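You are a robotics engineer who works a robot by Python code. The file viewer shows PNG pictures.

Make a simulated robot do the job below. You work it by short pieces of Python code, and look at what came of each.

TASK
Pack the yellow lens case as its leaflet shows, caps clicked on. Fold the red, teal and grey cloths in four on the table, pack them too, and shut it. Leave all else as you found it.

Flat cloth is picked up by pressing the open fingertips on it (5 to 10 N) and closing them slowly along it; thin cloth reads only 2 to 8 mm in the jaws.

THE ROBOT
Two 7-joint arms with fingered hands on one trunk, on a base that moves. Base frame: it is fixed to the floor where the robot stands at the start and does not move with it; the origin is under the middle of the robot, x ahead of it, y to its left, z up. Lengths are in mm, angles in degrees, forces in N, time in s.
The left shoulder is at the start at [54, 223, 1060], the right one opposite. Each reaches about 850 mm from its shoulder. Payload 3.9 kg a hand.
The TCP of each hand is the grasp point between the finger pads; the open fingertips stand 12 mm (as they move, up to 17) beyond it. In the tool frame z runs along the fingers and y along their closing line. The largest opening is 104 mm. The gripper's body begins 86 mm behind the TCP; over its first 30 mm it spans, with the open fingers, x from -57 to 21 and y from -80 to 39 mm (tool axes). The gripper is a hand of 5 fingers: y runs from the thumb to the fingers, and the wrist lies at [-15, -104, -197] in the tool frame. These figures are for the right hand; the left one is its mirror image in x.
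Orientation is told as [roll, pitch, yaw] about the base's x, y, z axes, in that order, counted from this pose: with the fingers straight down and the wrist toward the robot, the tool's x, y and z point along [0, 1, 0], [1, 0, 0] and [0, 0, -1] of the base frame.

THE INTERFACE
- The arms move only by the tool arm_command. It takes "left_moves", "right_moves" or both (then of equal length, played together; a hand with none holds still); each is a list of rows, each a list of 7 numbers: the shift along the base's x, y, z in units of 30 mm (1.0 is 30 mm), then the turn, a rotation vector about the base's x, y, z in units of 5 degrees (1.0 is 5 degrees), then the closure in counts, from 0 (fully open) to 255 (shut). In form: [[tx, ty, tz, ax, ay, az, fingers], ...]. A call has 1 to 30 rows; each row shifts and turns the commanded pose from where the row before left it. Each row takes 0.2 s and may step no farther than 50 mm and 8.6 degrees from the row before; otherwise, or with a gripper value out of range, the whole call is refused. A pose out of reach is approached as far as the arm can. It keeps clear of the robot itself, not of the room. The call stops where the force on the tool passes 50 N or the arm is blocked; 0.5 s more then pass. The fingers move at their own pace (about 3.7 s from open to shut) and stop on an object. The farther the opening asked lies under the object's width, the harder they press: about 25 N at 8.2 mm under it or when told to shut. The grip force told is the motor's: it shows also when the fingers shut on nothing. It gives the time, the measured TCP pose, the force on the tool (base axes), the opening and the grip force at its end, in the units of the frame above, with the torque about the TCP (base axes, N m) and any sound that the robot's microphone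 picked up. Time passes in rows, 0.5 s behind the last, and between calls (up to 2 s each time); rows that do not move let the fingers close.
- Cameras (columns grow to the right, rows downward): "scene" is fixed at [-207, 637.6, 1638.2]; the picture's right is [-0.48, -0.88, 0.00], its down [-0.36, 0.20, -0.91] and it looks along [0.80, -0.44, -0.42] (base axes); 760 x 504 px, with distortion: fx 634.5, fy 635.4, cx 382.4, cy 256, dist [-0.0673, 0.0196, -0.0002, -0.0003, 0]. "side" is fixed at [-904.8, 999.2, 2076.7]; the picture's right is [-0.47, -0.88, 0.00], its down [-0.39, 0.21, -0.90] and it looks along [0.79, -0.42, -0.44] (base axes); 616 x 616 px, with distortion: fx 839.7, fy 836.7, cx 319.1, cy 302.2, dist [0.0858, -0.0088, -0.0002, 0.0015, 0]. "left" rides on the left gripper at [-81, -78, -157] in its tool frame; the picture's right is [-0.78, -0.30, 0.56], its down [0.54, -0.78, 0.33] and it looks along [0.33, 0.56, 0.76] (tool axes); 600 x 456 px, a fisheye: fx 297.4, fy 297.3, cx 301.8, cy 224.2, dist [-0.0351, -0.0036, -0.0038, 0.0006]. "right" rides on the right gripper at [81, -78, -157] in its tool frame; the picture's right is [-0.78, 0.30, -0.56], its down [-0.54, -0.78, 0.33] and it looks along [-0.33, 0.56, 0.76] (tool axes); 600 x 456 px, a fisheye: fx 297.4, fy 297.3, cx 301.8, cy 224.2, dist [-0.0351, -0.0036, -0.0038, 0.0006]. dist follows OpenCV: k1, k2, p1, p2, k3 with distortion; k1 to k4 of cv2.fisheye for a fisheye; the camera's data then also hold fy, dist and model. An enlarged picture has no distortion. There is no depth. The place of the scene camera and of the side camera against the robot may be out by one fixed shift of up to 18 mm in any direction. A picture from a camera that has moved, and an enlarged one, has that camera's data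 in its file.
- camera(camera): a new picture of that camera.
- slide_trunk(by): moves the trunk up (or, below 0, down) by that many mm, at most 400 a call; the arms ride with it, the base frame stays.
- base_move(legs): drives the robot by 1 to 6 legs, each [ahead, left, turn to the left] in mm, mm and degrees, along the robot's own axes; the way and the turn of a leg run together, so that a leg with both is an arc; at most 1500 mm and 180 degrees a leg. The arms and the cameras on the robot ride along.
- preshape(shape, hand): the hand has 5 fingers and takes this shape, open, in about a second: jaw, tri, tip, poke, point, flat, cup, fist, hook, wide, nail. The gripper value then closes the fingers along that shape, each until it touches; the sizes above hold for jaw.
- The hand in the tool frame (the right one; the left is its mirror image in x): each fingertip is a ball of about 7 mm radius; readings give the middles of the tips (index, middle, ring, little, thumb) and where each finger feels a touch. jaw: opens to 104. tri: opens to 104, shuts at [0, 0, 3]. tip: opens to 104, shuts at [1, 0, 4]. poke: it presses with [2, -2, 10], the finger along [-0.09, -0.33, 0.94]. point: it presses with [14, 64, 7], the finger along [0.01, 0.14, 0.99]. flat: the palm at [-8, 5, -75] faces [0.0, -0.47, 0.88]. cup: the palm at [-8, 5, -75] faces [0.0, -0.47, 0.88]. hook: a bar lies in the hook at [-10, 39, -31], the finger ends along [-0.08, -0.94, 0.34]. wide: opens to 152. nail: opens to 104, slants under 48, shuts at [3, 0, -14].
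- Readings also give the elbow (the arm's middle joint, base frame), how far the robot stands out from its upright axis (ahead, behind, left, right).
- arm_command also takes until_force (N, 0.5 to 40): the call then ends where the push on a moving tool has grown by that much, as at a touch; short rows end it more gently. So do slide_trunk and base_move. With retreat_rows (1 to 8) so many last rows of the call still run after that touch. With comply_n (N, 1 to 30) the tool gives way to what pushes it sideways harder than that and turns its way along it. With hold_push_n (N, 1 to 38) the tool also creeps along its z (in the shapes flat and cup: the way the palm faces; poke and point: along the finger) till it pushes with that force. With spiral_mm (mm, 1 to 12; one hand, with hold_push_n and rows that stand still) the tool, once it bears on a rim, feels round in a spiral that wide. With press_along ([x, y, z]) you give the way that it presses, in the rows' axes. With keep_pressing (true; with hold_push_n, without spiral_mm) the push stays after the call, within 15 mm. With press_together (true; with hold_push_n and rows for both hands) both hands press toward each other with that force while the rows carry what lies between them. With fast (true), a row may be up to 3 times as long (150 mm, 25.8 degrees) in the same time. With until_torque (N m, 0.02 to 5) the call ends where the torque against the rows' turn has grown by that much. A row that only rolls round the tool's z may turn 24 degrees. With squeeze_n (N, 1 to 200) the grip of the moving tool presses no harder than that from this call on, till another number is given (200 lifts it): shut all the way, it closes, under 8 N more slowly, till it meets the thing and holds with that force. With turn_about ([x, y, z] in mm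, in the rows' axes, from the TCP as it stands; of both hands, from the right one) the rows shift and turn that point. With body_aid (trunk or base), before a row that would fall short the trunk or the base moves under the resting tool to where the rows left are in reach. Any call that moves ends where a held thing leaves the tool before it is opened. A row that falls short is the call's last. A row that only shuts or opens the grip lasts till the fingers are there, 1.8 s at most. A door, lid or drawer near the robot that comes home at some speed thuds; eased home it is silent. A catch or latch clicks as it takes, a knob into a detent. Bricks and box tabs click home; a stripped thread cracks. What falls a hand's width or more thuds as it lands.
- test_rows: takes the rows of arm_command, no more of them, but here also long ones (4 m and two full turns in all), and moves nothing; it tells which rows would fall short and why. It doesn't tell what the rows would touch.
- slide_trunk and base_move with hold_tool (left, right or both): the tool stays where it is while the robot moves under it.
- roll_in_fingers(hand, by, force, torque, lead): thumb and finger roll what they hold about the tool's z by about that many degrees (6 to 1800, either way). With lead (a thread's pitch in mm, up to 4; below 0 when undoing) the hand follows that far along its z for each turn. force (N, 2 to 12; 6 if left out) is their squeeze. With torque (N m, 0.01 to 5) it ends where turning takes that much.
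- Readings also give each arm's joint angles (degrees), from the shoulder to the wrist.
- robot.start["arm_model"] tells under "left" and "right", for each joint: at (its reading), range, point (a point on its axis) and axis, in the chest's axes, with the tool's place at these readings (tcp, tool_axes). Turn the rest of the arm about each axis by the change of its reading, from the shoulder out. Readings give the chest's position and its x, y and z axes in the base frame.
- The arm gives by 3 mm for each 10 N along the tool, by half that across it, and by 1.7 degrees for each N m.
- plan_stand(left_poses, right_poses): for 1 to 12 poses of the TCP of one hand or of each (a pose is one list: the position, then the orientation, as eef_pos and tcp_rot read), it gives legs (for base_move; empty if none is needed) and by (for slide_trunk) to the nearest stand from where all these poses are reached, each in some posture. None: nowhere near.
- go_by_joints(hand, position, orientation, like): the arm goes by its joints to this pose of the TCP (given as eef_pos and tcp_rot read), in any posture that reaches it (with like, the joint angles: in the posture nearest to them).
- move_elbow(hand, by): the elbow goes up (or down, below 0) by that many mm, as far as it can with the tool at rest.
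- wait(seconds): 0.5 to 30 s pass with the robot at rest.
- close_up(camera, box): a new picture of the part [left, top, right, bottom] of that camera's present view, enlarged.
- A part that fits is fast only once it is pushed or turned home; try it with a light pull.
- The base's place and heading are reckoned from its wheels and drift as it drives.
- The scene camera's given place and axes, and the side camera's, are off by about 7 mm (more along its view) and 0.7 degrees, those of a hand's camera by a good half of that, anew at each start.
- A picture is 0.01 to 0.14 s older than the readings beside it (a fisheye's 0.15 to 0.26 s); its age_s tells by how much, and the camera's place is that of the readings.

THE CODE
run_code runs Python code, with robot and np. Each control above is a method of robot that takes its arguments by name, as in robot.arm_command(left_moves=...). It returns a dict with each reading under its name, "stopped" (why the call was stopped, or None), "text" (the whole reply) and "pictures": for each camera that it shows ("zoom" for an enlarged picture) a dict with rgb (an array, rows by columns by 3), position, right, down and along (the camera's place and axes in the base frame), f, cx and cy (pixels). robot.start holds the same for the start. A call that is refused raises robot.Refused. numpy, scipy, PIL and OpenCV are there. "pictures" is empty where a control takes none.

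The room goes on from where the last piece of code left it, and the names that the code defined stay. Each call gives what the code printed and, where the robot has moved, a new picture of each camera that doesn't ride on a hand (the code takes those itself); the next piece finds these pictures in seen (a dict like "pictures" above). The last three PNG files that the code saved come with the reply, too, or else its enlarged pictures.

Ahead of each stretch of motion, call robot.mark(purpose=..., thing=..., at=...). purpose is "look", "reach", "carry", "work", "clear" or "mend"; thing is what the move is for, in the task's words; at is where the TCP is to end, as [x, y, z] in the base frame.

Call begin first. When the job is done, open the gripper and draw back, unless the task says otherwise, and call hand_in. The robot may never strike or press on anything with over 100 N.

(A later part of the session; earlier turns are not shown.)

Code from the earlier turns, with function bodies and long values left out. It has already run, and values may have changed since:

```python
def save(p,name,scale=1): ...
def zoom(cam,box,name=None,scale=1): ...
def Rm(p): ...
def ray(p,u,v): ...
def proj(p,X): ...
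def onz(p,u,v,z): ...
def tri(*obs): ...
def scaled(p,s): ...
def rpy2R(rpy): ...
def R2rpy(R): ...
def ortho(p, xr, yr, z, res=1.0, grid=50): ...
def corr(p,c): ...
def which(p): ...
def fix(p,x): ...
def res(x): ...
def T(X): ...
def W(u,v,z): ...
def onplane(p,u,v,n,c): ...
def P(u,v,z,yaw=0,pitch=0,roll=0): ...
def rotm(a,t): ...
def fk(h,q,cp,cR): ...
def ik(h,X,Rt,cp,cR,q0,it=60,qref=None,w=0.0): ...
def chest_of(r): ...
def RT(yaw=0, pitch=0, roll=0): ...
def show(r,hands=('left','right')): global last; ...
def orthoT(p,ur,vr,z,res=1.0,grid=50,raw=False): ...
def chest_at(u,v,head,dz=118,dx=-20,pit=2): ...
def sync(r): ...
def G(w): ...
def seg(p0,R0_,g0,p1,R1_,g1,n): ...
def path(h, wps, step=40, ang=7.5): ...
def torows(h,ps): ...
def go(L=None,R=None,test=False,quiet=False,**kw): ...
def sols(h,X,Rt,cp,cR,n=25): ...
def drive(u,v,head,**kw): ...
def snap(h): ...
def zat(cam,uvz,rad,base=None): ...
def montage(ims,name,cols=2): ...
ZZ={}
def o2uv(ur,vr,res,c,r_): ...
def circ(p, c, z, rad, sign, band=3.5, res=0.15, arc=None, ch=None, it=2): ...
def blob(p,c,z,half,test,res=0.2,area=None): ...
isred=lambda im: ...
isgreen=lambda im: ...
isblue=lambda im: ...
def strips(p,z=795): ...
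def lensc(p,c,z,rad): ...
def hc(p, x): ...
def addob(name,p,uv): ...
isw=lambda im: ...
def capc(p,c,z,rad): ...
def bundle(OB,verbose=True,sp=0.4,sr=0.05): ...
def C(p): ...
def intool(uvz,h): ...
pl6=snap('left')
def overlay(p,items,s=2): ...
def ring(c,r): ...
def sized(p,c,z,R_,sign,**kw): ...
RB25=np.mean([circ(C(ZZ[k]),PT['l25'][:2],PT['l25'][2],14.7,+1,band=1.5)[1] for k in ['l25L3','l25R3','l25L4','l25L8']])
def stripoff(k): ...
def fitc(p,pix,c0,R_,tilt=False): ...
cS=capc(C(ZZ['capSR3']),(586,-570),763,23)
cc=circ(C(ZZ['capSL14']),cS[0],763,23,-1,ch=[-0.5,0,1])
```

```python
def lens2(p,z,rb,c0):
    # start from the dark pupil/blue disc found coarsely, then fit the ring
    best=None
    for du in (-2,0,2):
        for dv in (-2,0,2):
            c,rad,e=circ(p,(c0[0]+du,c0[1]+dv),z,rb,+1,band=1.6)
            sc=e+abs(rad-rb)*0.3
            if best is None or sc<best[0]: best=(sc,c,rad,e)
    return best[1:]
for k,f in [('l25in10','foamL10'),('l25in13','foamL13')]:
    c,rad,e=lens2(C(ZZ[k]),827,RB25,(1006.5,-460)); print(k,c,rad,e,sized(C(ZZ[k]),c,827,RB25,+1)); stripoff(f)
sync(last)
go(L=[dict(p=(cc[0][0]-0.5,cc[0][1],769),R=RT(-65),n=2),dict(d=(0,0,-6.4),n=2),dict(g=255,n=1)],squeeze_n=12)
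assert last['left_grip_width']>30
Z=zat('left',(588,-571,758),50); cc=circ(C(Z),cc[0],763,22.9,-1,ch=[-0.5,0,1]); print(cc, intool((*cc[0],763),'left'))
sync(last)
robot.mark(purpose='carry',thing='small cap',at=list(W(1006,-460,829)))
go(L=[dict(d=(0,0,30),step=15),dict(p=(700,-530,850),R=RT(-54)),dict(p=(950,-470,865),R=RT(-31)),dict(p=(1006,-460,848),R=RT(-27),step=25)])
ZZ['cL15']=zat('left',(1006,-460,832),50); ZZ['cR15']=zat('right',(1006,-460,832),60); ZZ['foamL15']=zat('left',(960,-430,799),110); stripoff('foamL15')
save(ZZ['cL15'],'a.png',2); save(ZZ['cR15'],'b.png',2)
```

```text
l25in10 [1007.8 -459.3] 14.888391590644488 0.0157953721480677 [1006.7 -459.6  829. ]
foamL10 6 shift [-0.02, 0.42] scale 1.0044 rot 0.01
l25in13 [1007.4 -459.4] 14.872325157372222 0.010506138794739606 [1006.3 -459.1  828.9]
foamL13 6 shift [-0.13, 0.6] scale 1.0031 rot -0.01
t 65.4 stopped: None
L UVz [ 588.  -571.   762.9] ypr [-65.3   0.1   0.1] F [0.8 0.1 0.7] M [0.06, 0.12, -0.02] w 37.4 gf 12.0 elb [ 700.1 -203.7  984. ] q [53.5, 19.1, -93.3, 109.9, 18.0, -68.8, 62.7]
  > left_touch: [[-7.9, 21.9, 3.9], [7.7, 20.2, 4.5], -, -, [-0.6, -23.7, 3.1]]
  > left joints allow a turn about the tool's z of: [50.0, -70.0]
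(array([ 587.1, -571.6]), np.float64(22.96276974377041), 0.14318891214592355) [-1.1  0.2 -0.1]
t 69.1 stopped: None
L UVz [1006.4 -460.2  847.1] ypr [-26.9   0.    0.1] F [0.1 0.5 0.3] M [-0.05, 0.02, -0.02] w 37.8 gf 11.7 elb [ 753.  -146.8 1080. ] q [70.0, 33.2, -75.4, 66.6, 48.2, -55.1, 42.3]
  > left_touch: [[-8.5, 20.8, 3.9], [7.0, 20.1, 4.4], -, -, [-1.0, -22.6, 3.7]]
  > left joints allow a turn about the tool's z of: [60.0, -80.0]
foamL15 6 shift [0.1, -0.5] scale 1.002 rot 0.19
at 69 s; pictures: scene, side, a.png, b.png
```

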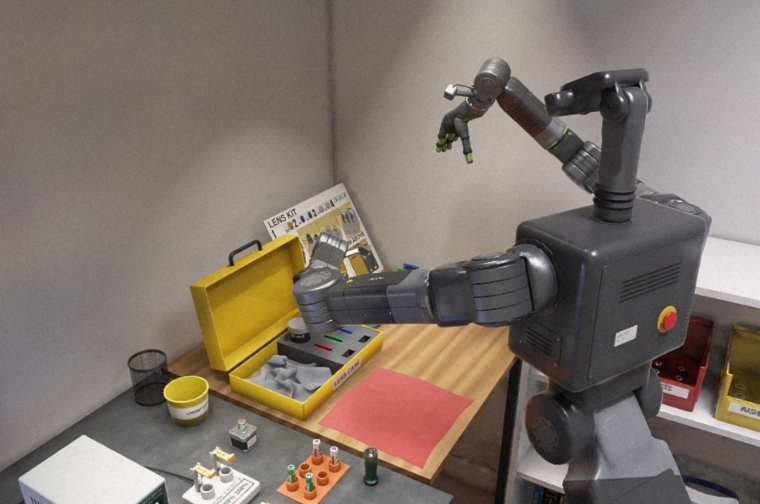

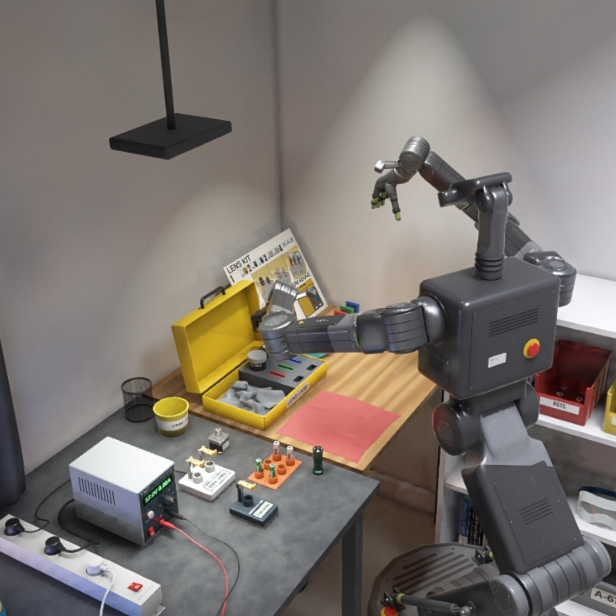

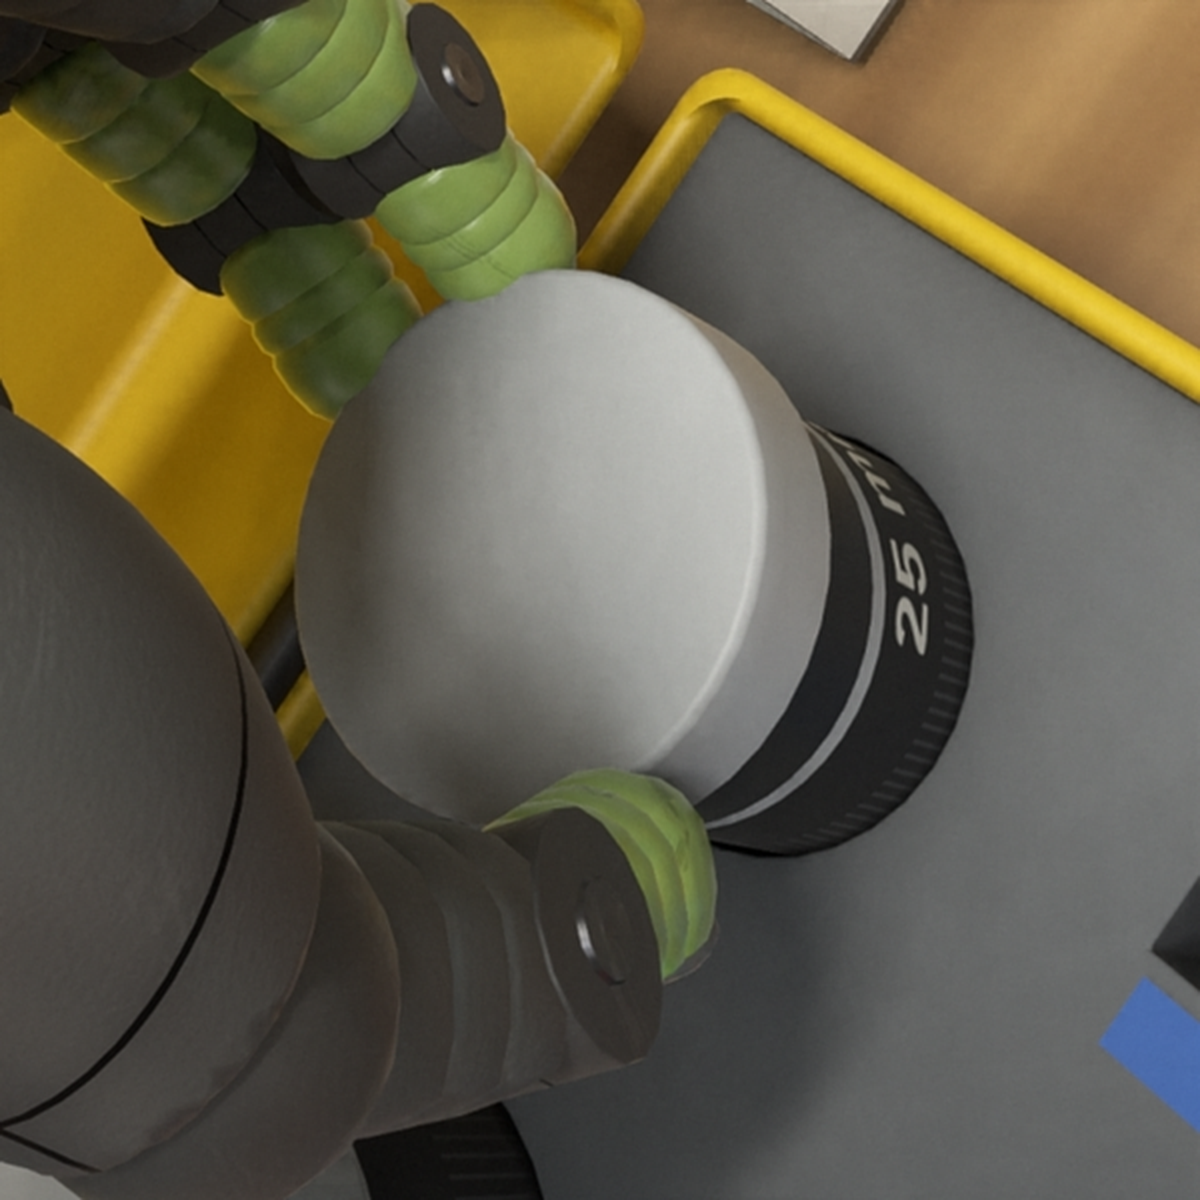

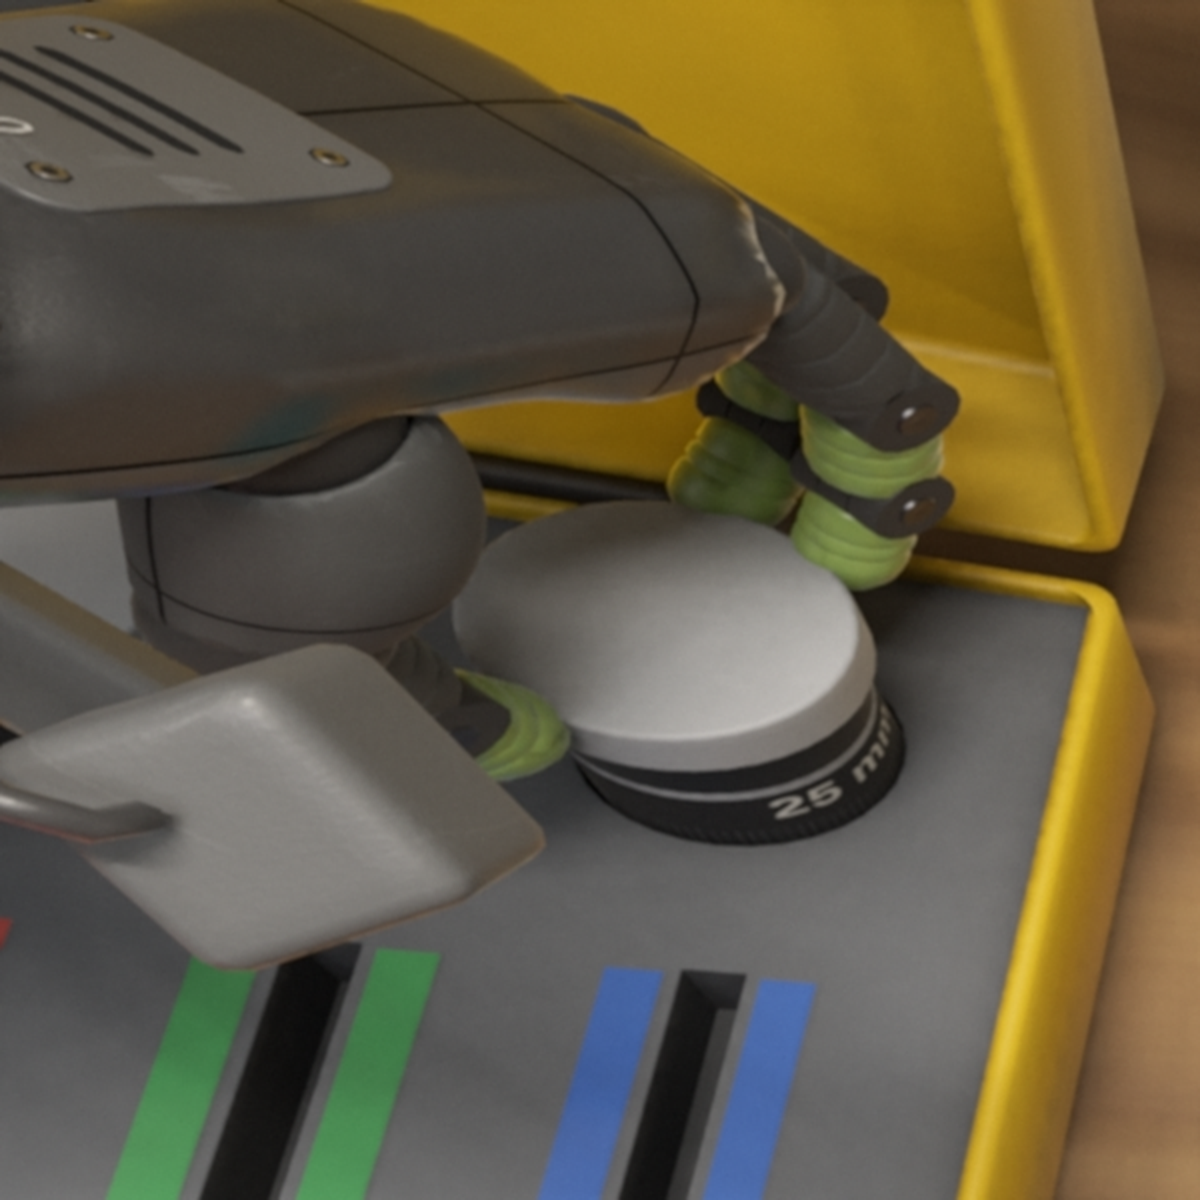

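```python
p=scaled(C(ZZ['cL15']),2)
pix=[(296,590),(305,500),(333,420),(422,315),(520,275),(575,268),(640,286),(700,328),(748,400),(766,490),(757,590),(725,675),(670,748),(420,805),(350,750),(308,670)]
a=fitc(p,pix,(1006,-460,847),22.9); print(a,fitc(p,pix,(1006,-460,847),22.9,True))
# white band of the lens: same fit in the earlier picture (known place) and now
for k in ['l25in10','l25in13','cL15']:
    print(k,circ(C(ZZ[k]),(1006.7,-459.8),816.5,20.1,+1,band=1.4,arc=(165,275)))
it=[(ring((1006.7,-459.6,829),14.73),'cyan'),(ring((1006.7,-459.6,817),20),'cyan')]
overlay(C(ZZ['l25in10']),it).save('a.png'); overlay(C(ZZ['cL15']),it+[(ring(a[0],22.9),'red'),(ring(a[0]-[0,0,12],22.9),'red')]).save('b.png')
```

```text
(array([1004.6, -461.8,  848.6]), np.float64(0.45)) (array([1005.4, -461.6,  847.3,    1.3,   -0.7]), np.float64(0.28))
l25in10 (array([1007.9, -459.2]), np.float64(20.529142107724866), 0.018561317189019988)
l25in13 (array([1008.1, -459.2]), np.float64(21.176973816520174), 0.0280963902384741)
cL15 (array([1007.8, -459.8]), np.float64(20.458061409374896), 0.01199519407508376)
at 69 s; pictures: a.png, b.png
```

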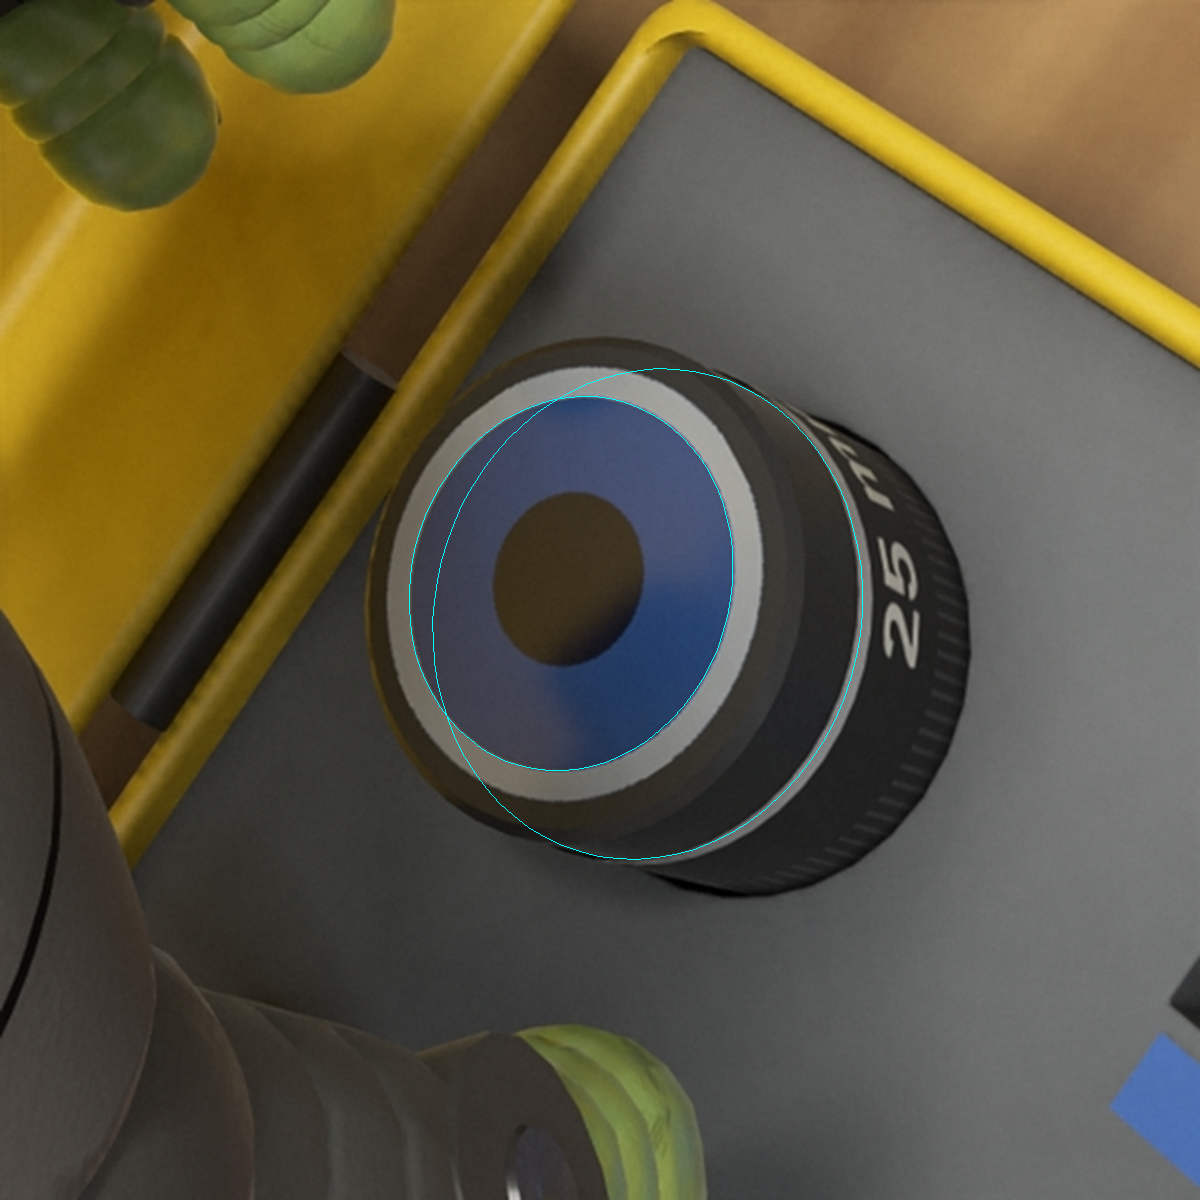

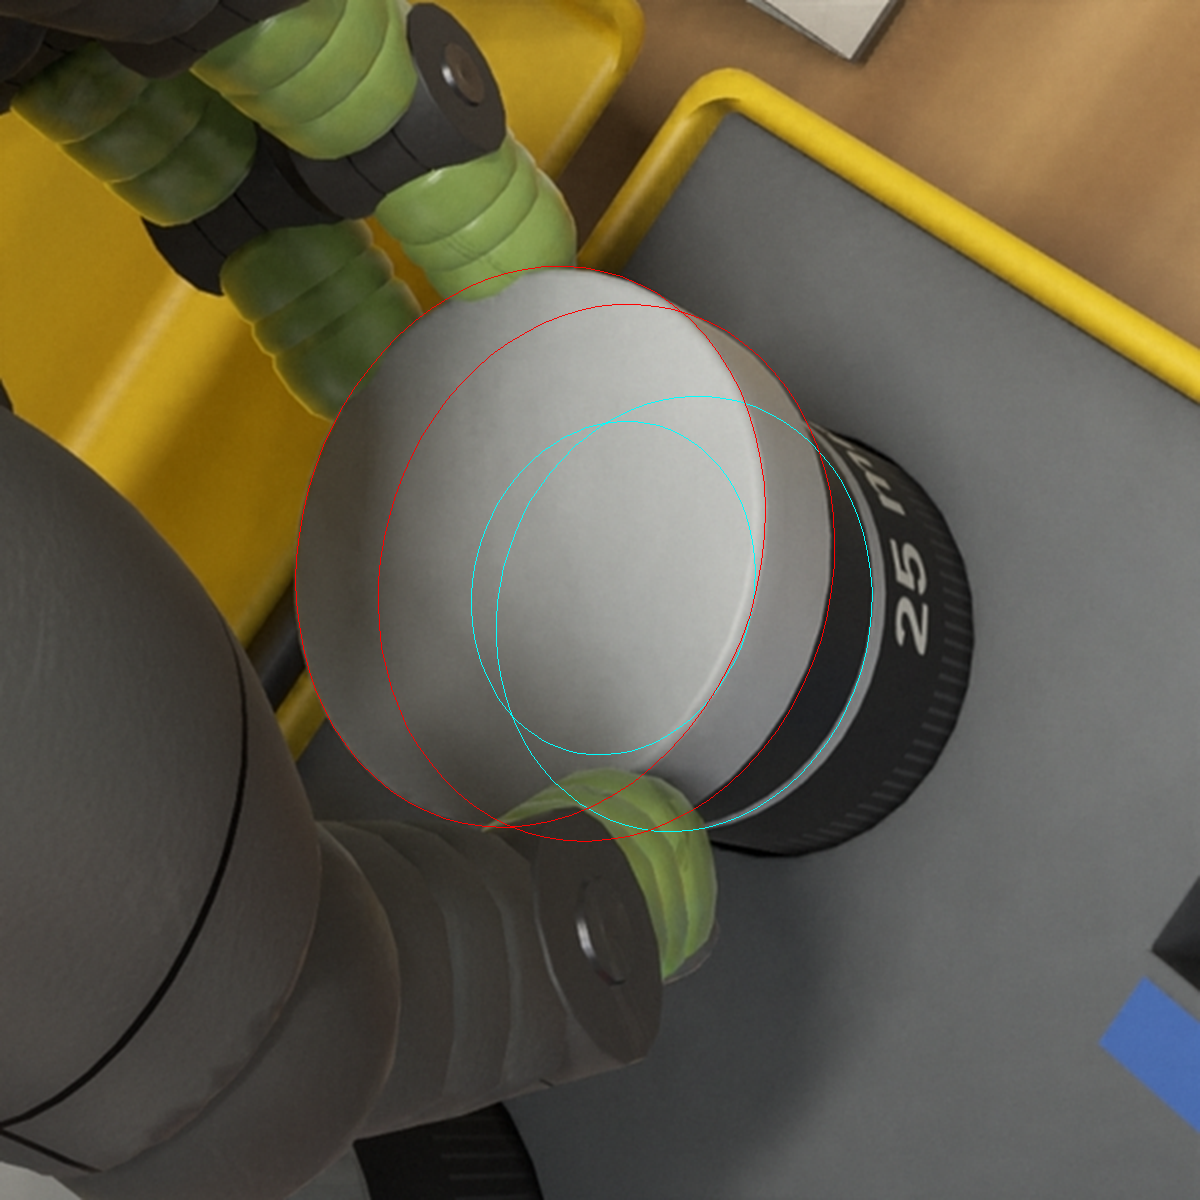

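```python
sync(last)
go(L=[dict(d=(1.4,1.9,-4),n=2),dict(d=(0,0,-17),step=3)],until_force=6,squeeze_n=22)
z_touch=last['left_eef_pos'][2]
if z_touch<833.5:
    robot.mark(purpose='work',thing='small cap',at=list(W(1007,-459,828)))
    sync(last); go(L=[dict(n=7)],hold_push_n=16)
save(zat('left',(1006,-460,828),50),'a.png',1.5)
```

```text
t 71.5 stopped: stopped in row 8 (left hand): the force on the tool changed by as much as was asked; the commanded pose now lies on the row's line, as far along as the tool got
L UVz [1008.4 -458.   831.8] ypr [-26.9  -0.2   0.2] F [ 0.4 -0.3  2.2] M [0.01, 0.02, 0.0] w 34.6 gf 21.6 elb [ 750.6 -148.8 1073. ] q [68.6, 32.6, -75.3, 64.8, 47.5, -53.2, 41.8]
  > left_touch: [[-8.0, 21.5, 3.8], [6.6, 19.8, 4.5], -, -, [-1.6, -23.1, 2.6]]
  > left joints allow a turn about the tool's z of: [60.0, -70.0]
  > stopped in row 8 (left hand): the force on the tool changed by as much as was asked; the commanded pose now lies on the row's line, as far along as the tool got
t 73.2 stopped: None
L UVz [1009.  -458.3  828.4] ypr [-26.8  -0.6   0.1] F [-0.9  1.7 15.3] M [0.02, 0.03, 0.05] w 34.6 gf 21.7 elb [ 749.  -151.4 1070. ] q [68.1, 32.1, -75.1, 63.8, 47.0, -52.2, 41.8]
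  > left_touch: [[-9.0, 20.9, 2.3], [6.2, 19.5, 3.7], -, -, [0.5, -24.2, 2.6]]
  > left joints allow a turn about the tool's z of: [60.0, -70.0]
  > heard: snap
at 73 s; pictures: scene, side, a.png
```

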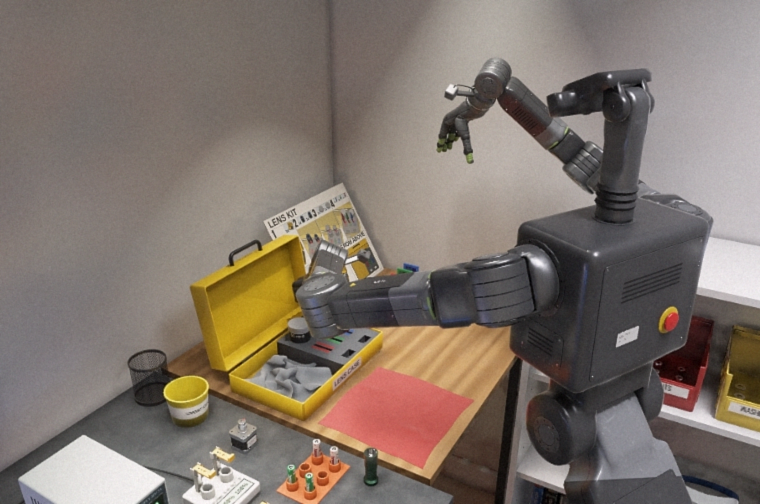

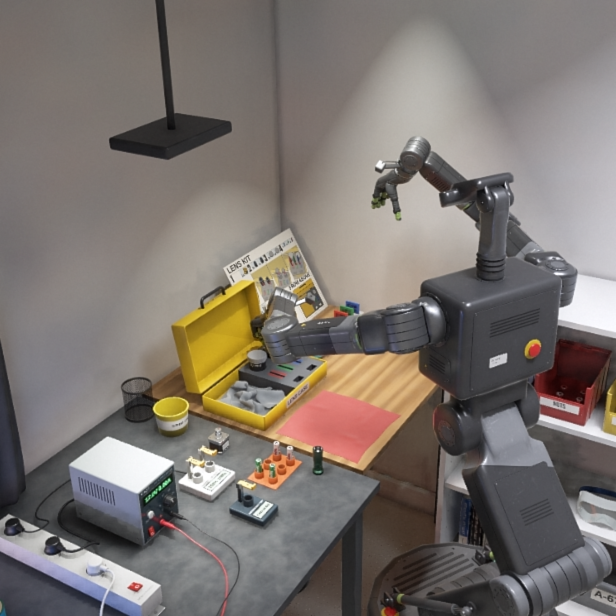

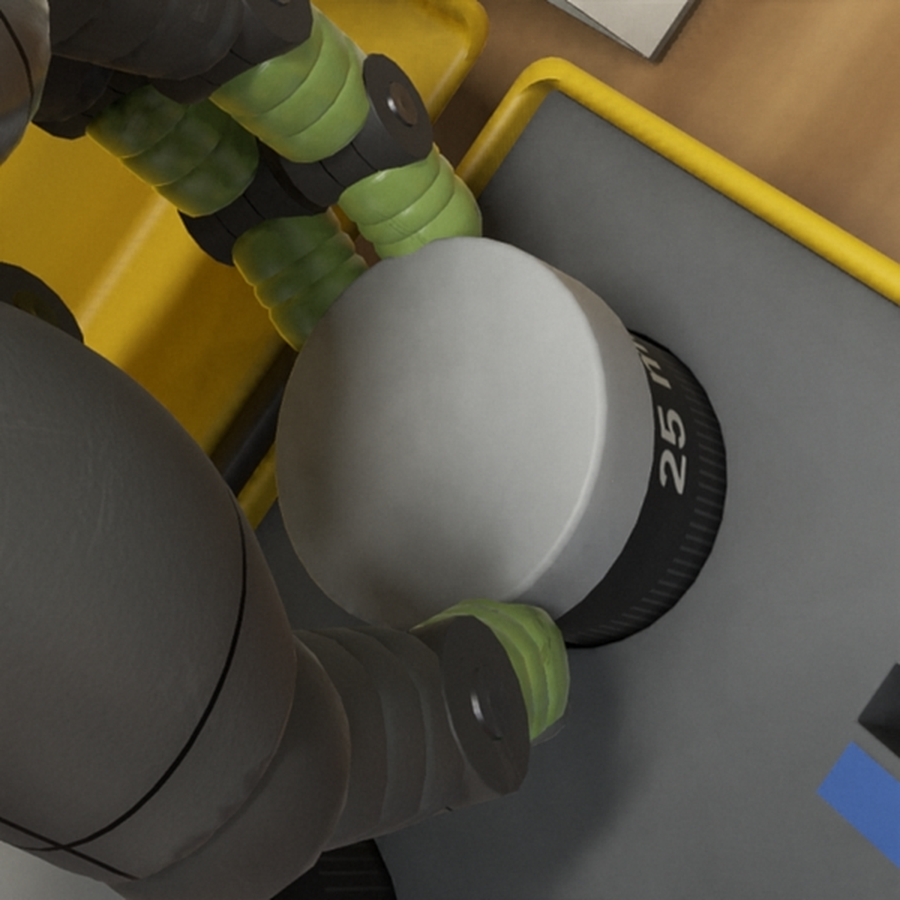

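```python
sync(last)
go(L=[dict(d=(-0.5,0.5,16),n=3),dict(n=3)]); print(last.get('left_mean force'))
Zc=zat('left',(1006,-460,828),50)
sync(last)
robot.mark(purpose='clear',thing='small cap',at=list(W(865,-524,960)))
go(L=[dict(d=(0,0,-4.5),n=2),dict(n=1),dict(g=G(56),n=1),dict(d=(0,0,35),step=20),dict(p=(865,-524,960),R=RT(-82))])
pl16=snap('left'); ZZ['filL16']=zat('left',(955,-830,780),75,pl16); ZZ['batL16']=zat('left',(1000,-690,780),70,pl16)
montage([Zc['rgb'],ZZ['filL16']['rgb'],ZZ['batL16']['rgb']],'a.png',3)
montage([orthoT(C(ZZ[k]),(900,1020),(-920,-750),z,0.25,grid=10) for z in (750,798) for k in ['filR3','filL4']],'b.png',2)
montage([orthoT(C(ZZ[k]),(950,1060),(-760,-620),796,0.2,grid=10) for k in ['batR3','batL3','batL4','batL8']],'c.png',2)
```

```text
t 75.1 stopped: None
L UVz [1007.1 -457.5  836. ] ypr [-26.9  -0.2   0.2] F [ 0.8 -0.4 -0.9] M [0.02, 0.05, -0.02] w 34.6 gf 22.0 elb [ 750.7 -146.6 1073. ] q [68.6, 33.0, -74.7, 65.9, 47.2, -54.0, 42.0]
  > left_touch: [[-7.9, 21.3, 3.8], [5.9, 20.2, 4.0], -, -, [-0.9, -22.3, 2.6]]
  > left joints allow a turn about the tool's z of: [60.0, -70.0]
[0.39, -0.08, -1.08]
t 79.1 stopped: None
L UVz [ 865.1 -524.9  961.2] ypr [-82.    0.3   0.2] F [ 1.2 -0.1  0.7] M [0.13, 0.16, -0.05] w 55.3 gf 0.0 elb [ 761.4 -136.7 1116. ] q [77.0, 35.7, -70.3, 84.3, 81.8, -62.9, -9.0]
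  > left joints allow a turn about the tool's z of: [80.0, -170.0]
at 79 s; pictures: scene, side, a.png, b.png, c.png
```

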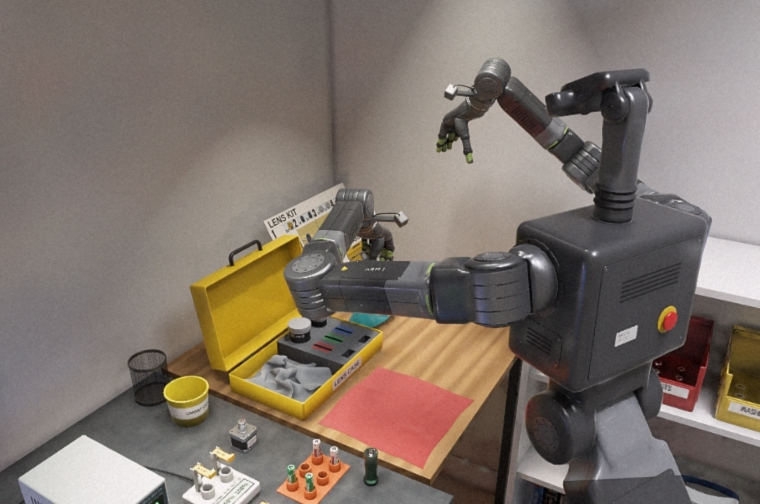

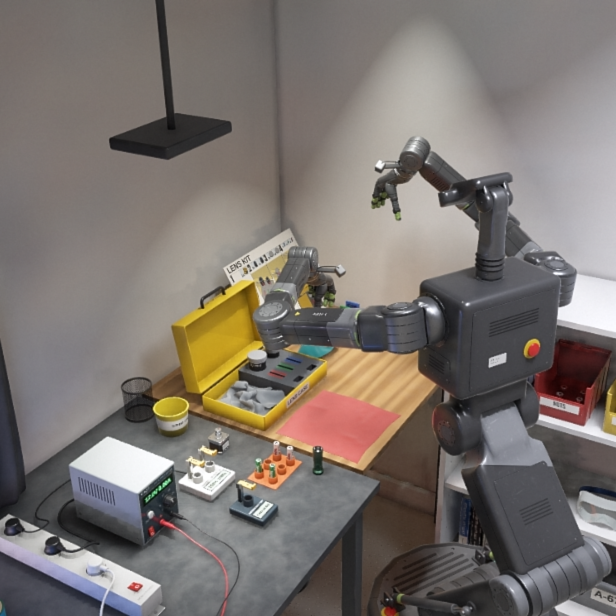

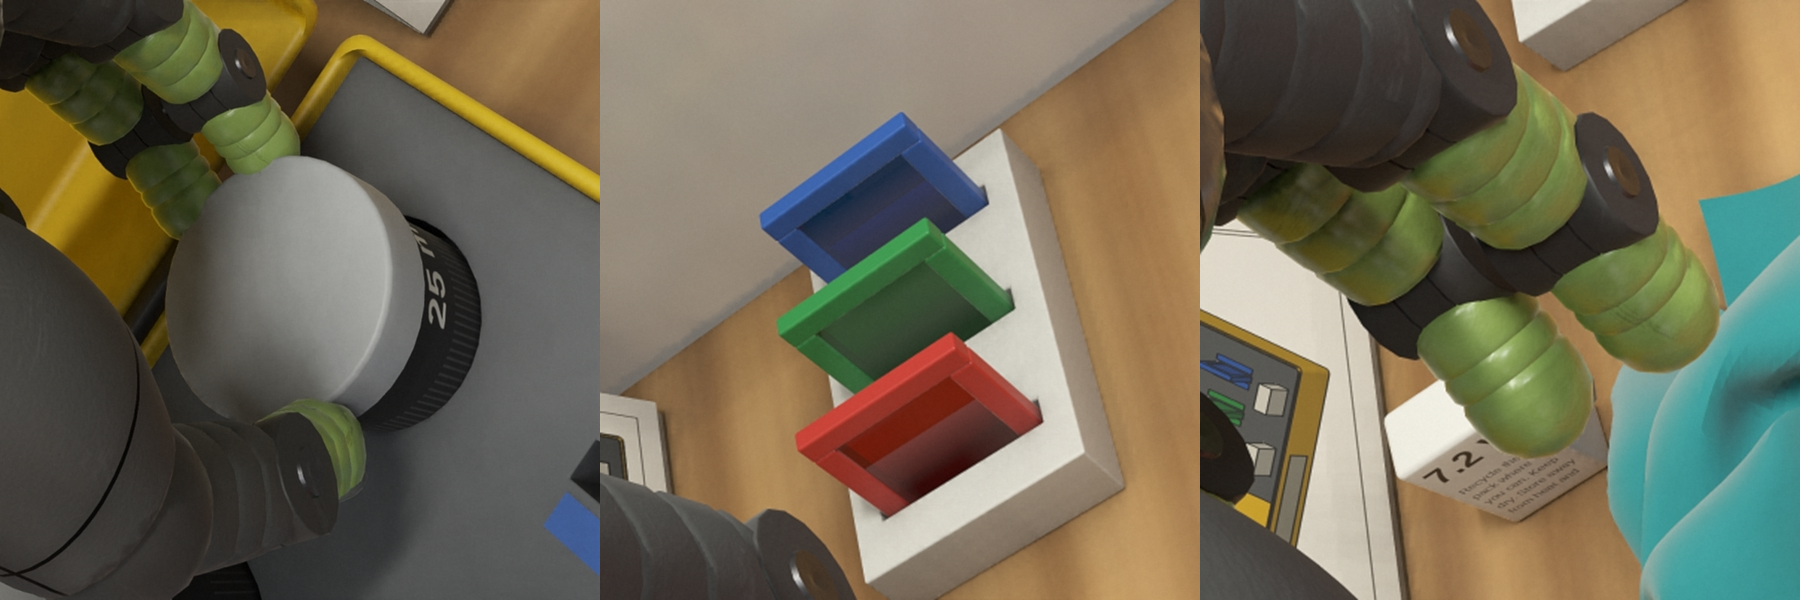

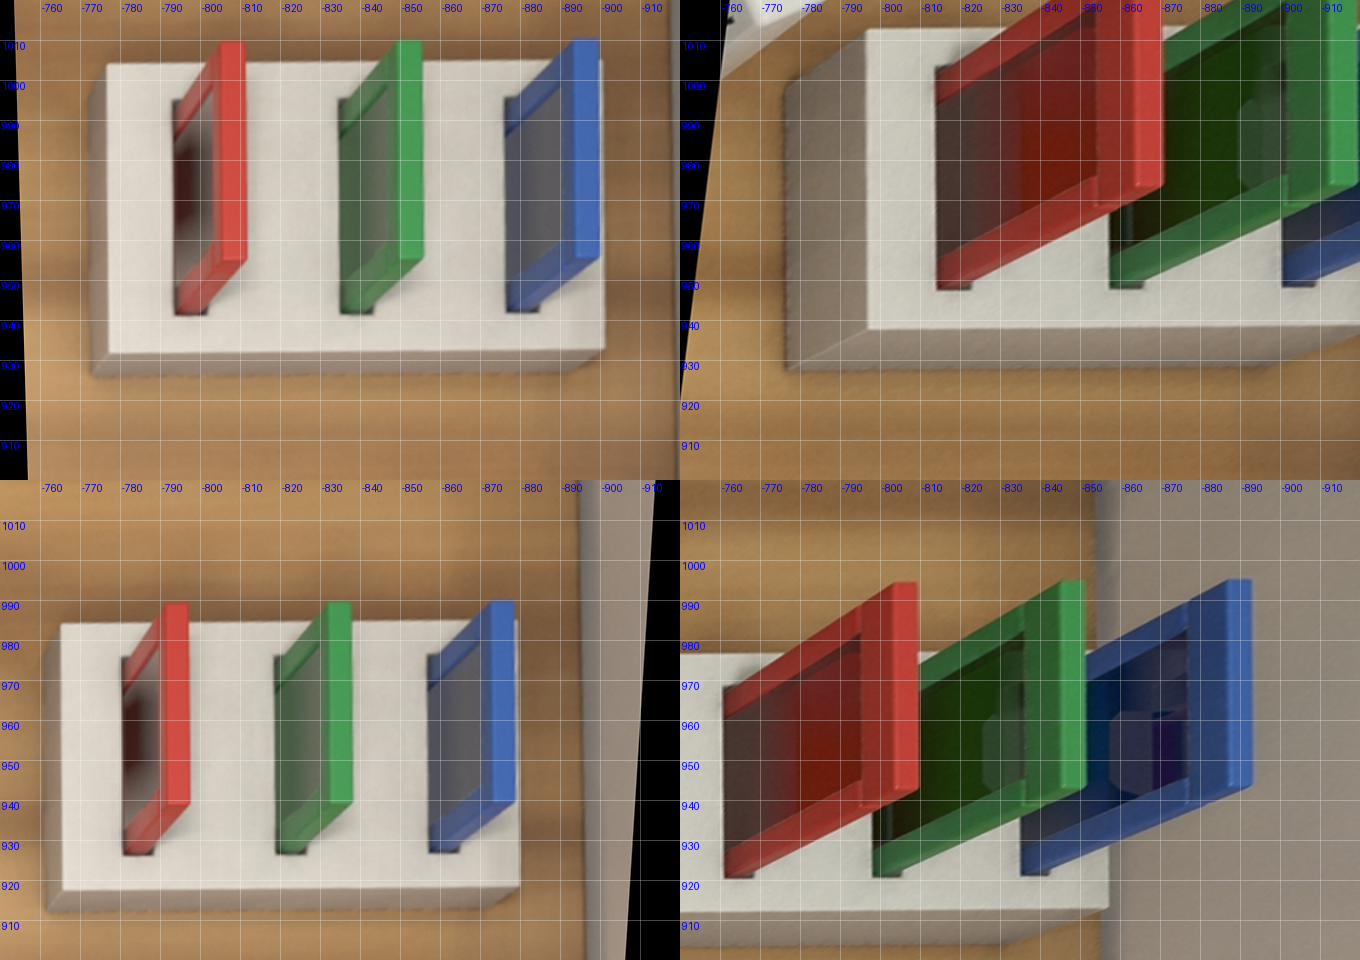

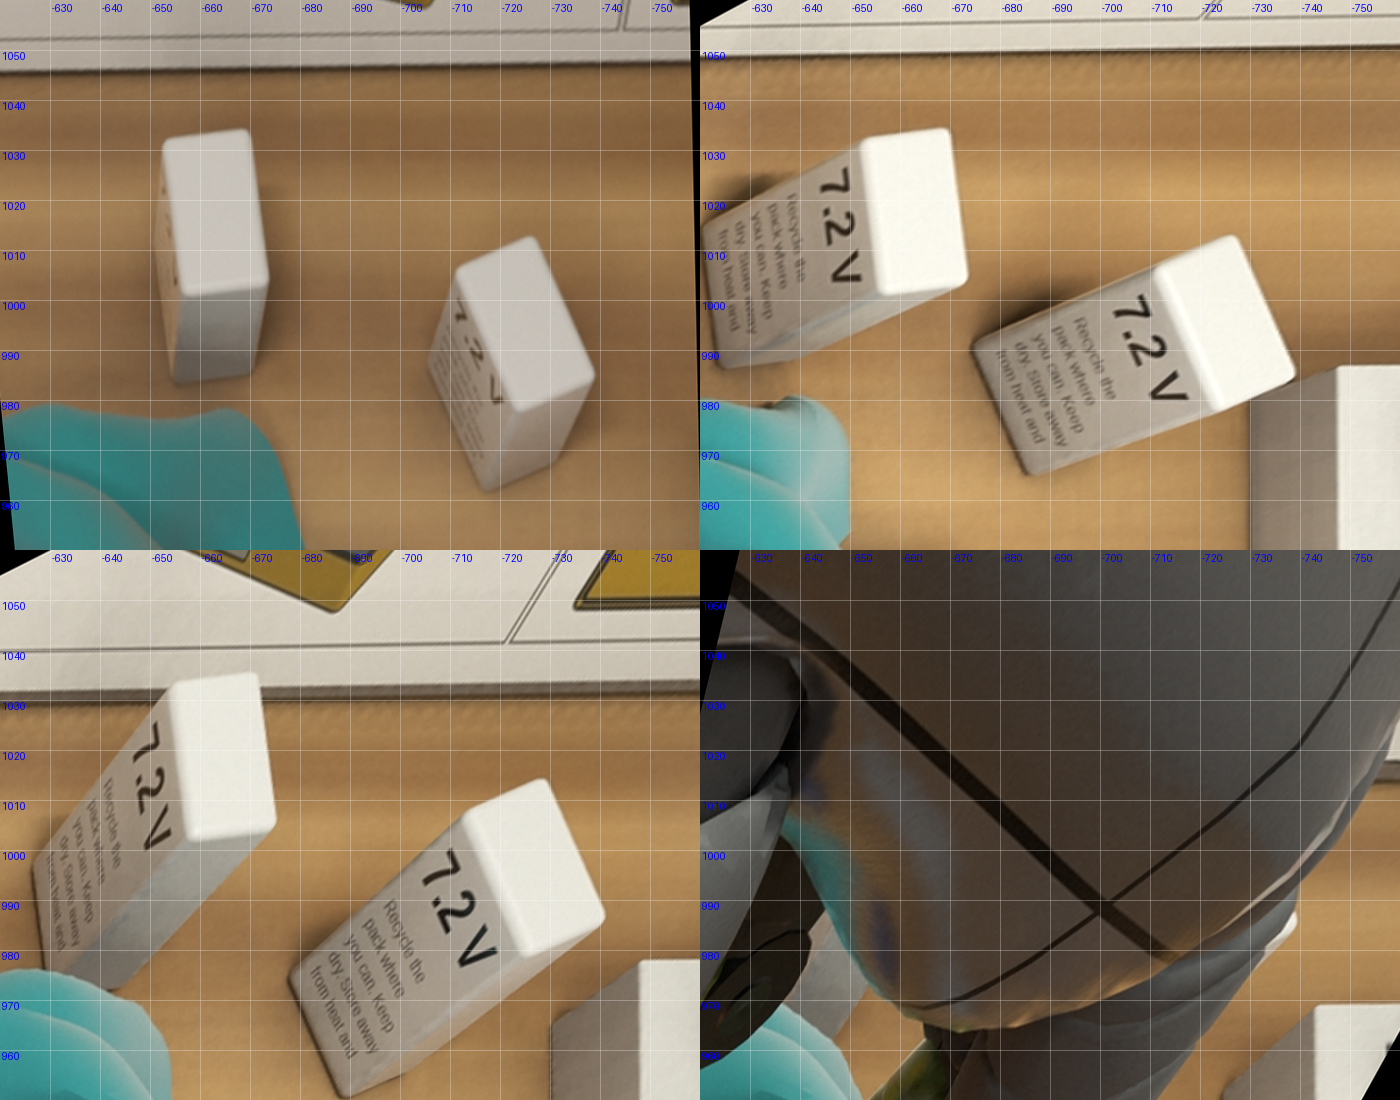

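```python
def tool_of(p,X): return p['tR'].T@(X-p['tcp'])
a=scaled(C(ZZ['hL6']),2); b=scaled(C(ZZ['hR6']),2)
X,e=tri((a,428,115),(b,815,503)); print('DIP w41',tool_of(ZZ['hL6'],X),e)
A=scaled(C(dict(pl6,cam='left',tR=ZZ['hL6']['tR'])),2)
X,e=tri((A,547,392),(b,780,425)); print('PIP w41',tool_of(ZZ['hL6'],X),e)
X,e=tri((a,560,880),(b,360,717)); print('thumb IP',tool_of(ZZ['hL6'],X),e)
a=scaled(C(ZZ['hL9']),2); b=scaled(C(ZZ['hR9']),2)
X,e=tri((a,447,121),(b,888,533)); print('DIP w32',tool_of(ZZ['hL9'],X),e)
fr=C(ZZ['filR3']); fl=C(ZZ['filL16']); f4=C(ZZ['filL4'])
for z in [808,810,812]:
    print(z,[[ (b[0].round(1).tolist(),round(b[1])) for b in blob(p,(960,-830),z,(45,75),t,area=(200,4000))] for p,t in [(fr,isred)]])
montage([orthoT(p,(920,1000),(-900,-770),810,0.15,grid=10) for p in [fr,fl,f4,C(ZZ['filL3'])]],'a.png',2)
tg={'fr':(959,-790,800,-90,0,0),'fb':(959,-870,800,-90,-10,0),'fb0':(959,-870,800,-90,0,0),'sr':(933,-375,830,-89,0,0),'sr10':(933,-375,830,-89,-10,0),'sb':(935,-465,830,-89,-10,0),'b1':(1017,-663,787,-83,0,0),'b2':(995,-725,787,-67,0,0),'p1':(864,-381,820,1,0,0),'p2':(866,-455,820,1,0,0)}
for stand in [(317,-348,15),(317,-348,22),(317,-348,30)]:
    cp,cR=chest_at(*stand); print(stand)
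    for k,t in tg.items():
        s=sols('right',W(*t[:3]),RT(*t[3:]),cp,cR,12)
        if s: print('  ',k,len(s),T(s[0][1][3]),T(s[-1][1][3]),s[len(s)//2][0])
        else: print('  ',k,'none')
```

```text
DIP w41 [-15.9  36.7 -11.3] [0.7, 0.7]
PIP w41 [-18.8  40.  -38.4] [0.2, 0.2]
thumb IP [ -7.  -37.7 -17.3] [0.3, 0.3]
DIP w32 [-17.4  30.4 -10.7] [0.2, 0.2]
808 [[([955.1, -788.3], 577)]]
810 [[([954.3, -787.7], 574)]]
812 [[([953.6, -787.1], 571)]]
(317, -348, 15)
   fr 10 [ 643.6 -645.1  988.4] [ 678.7 -715.5 1141.4] [ 67.1  48.3 -79.   46.4  47.2 -83.8 110. ]
   fb 12 [ 654.7 -646.3 1004.2] [ 677.3 -710.3 1118.6] [ 66.2  46.8 -81.2  34.6  40.  -77.7 106.1]
   fb0 11 [ 649.5 -710.8 1044.2] [ 677.  -716.1 1132.6] [ 72.7  48.9 -95.6  32.   61.2 -71.2 100.7]
   sr 11 [ 649.4 -414.3 1038.8] [ 699.5 -459.9 1123.5] [  74.4    1.2  -80.1   31.    46.  -105.6  132.5]
   sr10 none
   sb 9 [ 639.5 -448.5  996.8] [ 713.7 -503.4 1146.2] [  75.4   12.4  -91.9   43.3   50.2 -109.2  135.1]
   b1 12 [ 693.9 -571.9 1052.5] [ 709.2 -581.3 1098.5] [ 68.4  21.8 -59.   17.9  25.1 -79.6  99.9]
   b2 12 [ 641.7 -681.9 1006.5] [ 699.2 -675.2 1163.5] [ 63.5  44.8 -73.3  50.4  38.6 -75.6  96.7]
   p1 12 [ 622.9 -664.6  972.8] [ 707.8 -650.7 1176.1] [ 64.1  39.3 -82.9 100.5  30.1 -75.9  82.1]
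   p2 11 [ 486.9 -420.9  899.9] [ 669.8 -731.4 1143.9] [ 59.   50.8 -77.6 105.4  30.5 -70.9  76.6]
(317, -348, 22)
   fr 11 [ 647.4 -633.1  962.8] [ 695.9 -722.9 1167.4] [  76.8   60.9 -104.1   56.5   63.2  -77.9  118.8]
   fb 12 [ 657.7 -632.8  974. ] [ 690.8 -727.2 1142.8] [ 63.1  60.7 -84.5  47.   45.6 -78.7 112.3]
   fb0 10 [ 645.  -740.  1041.5] [ 689.7 -731.6 1159. ] [ 67.5  63.1 -89.9  44.6  59.  -72.9 105.8]
   sr 12 [ 722.7 -500.  1070.9] [ 736.4 -473.1 1164.1] [  79.    16.1  -96.    48.2   65.5 -105.1  144.3]
   sr10 12 [ 657.9 -397.1 1017.8] [ 715.9 -416.3 1148.2] [  78.8    6.9 -103.1   35.2   64.8 -107.9  140.4]
   sb 11 [ 638.8 -439.7  965.4] [ 743.  -536.6 1140.3] [  76.7   25.2  -95.8   56.5   57.4 -110.8  143. ]
   b1 11 [ 686.5 -553.2  993.4] [ 738.9 -608.1 1148.2] [ 71.2  41.4 -89.7  40.7  53.8 -81.9 113.5]
   b2 12 [ 655.6 -723.8 1038. ] [ 743.  -506.  1174.8] [ 58.7  57.2 -72.4  60.3  41.6 -76.3 101.7]
   p1 12 [ 619.2 -656.7  945.9] [ 731.7 -644.6 1191.1] [ 67.1  48.8 -88.6 106.7  31.2 -75.2  89.8]
   p2 12 [ 599.3 -723.5  970.9] [ 711.9 -688.8 1222.9] [ 60.   60.8 -81.8 111.3  30.4 -69.6  83.9]
(317, -348, 30)
   fr 8 [ 653.2 -619.   943.2] [ 708.8 -728.3 1183.7] [ 65.4  74.6 -91.1  64.8  59.9 -79.1 121. ]
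   fb 9 [ 646.1 -676.6  965.8] [ 692.4 -745.5 1144.8] [ 38.3  72.  -55.8  55.9  40.7 -81.3 113.1]
   fb0 11 [ 666.3 -647.2  968. ] [ 693.1 -747.4 1166.5] [ 47.7  76.  -69.4  53.5  56.9 -73.6 108.3]
   sr 9 [ 629.9 -356.5  976.4] [ 769.8 -488.1 1179.8] [  73.9   30.4  -85.9   61.8   60.4 -110.7  149.5]
   sr10 11 [ 642.1 -366.6  979.3] [ 755.  -426.2 1181.3] [  77.2   23.   -96.6   52.5   62.9 -113.   148.7]
   sb 9 [ 636.3 -420.1  940.5] [ 771.  -505.1 1203.6] [  82.8   37.6 -108.4   68.1   69.8 -106.9  152. ]
   b1 10 [ 689.3 -603.1  974.3] [ 747.3 -653.9 1141.4] [ 54.5  54.5 -61.2  53.9  40.  -89.4 113.6]
   b2 10 [ 680.1 -744.7 1094. ] [ 721.1 -710.4 1179.4] [  78.1   70.2 -110.1   68.6   57.5  -66.8  113.6]
   p1 12 [ 561.5 -580.6  878.7] [ 753.7 -643.2 1195.2] [ 43.   56.3 -60.9 113.3  24.9 -81.8  83.3]
   p2 12 [ 563.6 -674.9  910.5] [ 716.3 -717.6 1188.7] [ 46.5  71.2 -70.  117.3  28.3 -70.1  87.1]
at 79 s; pictures: a.png
```

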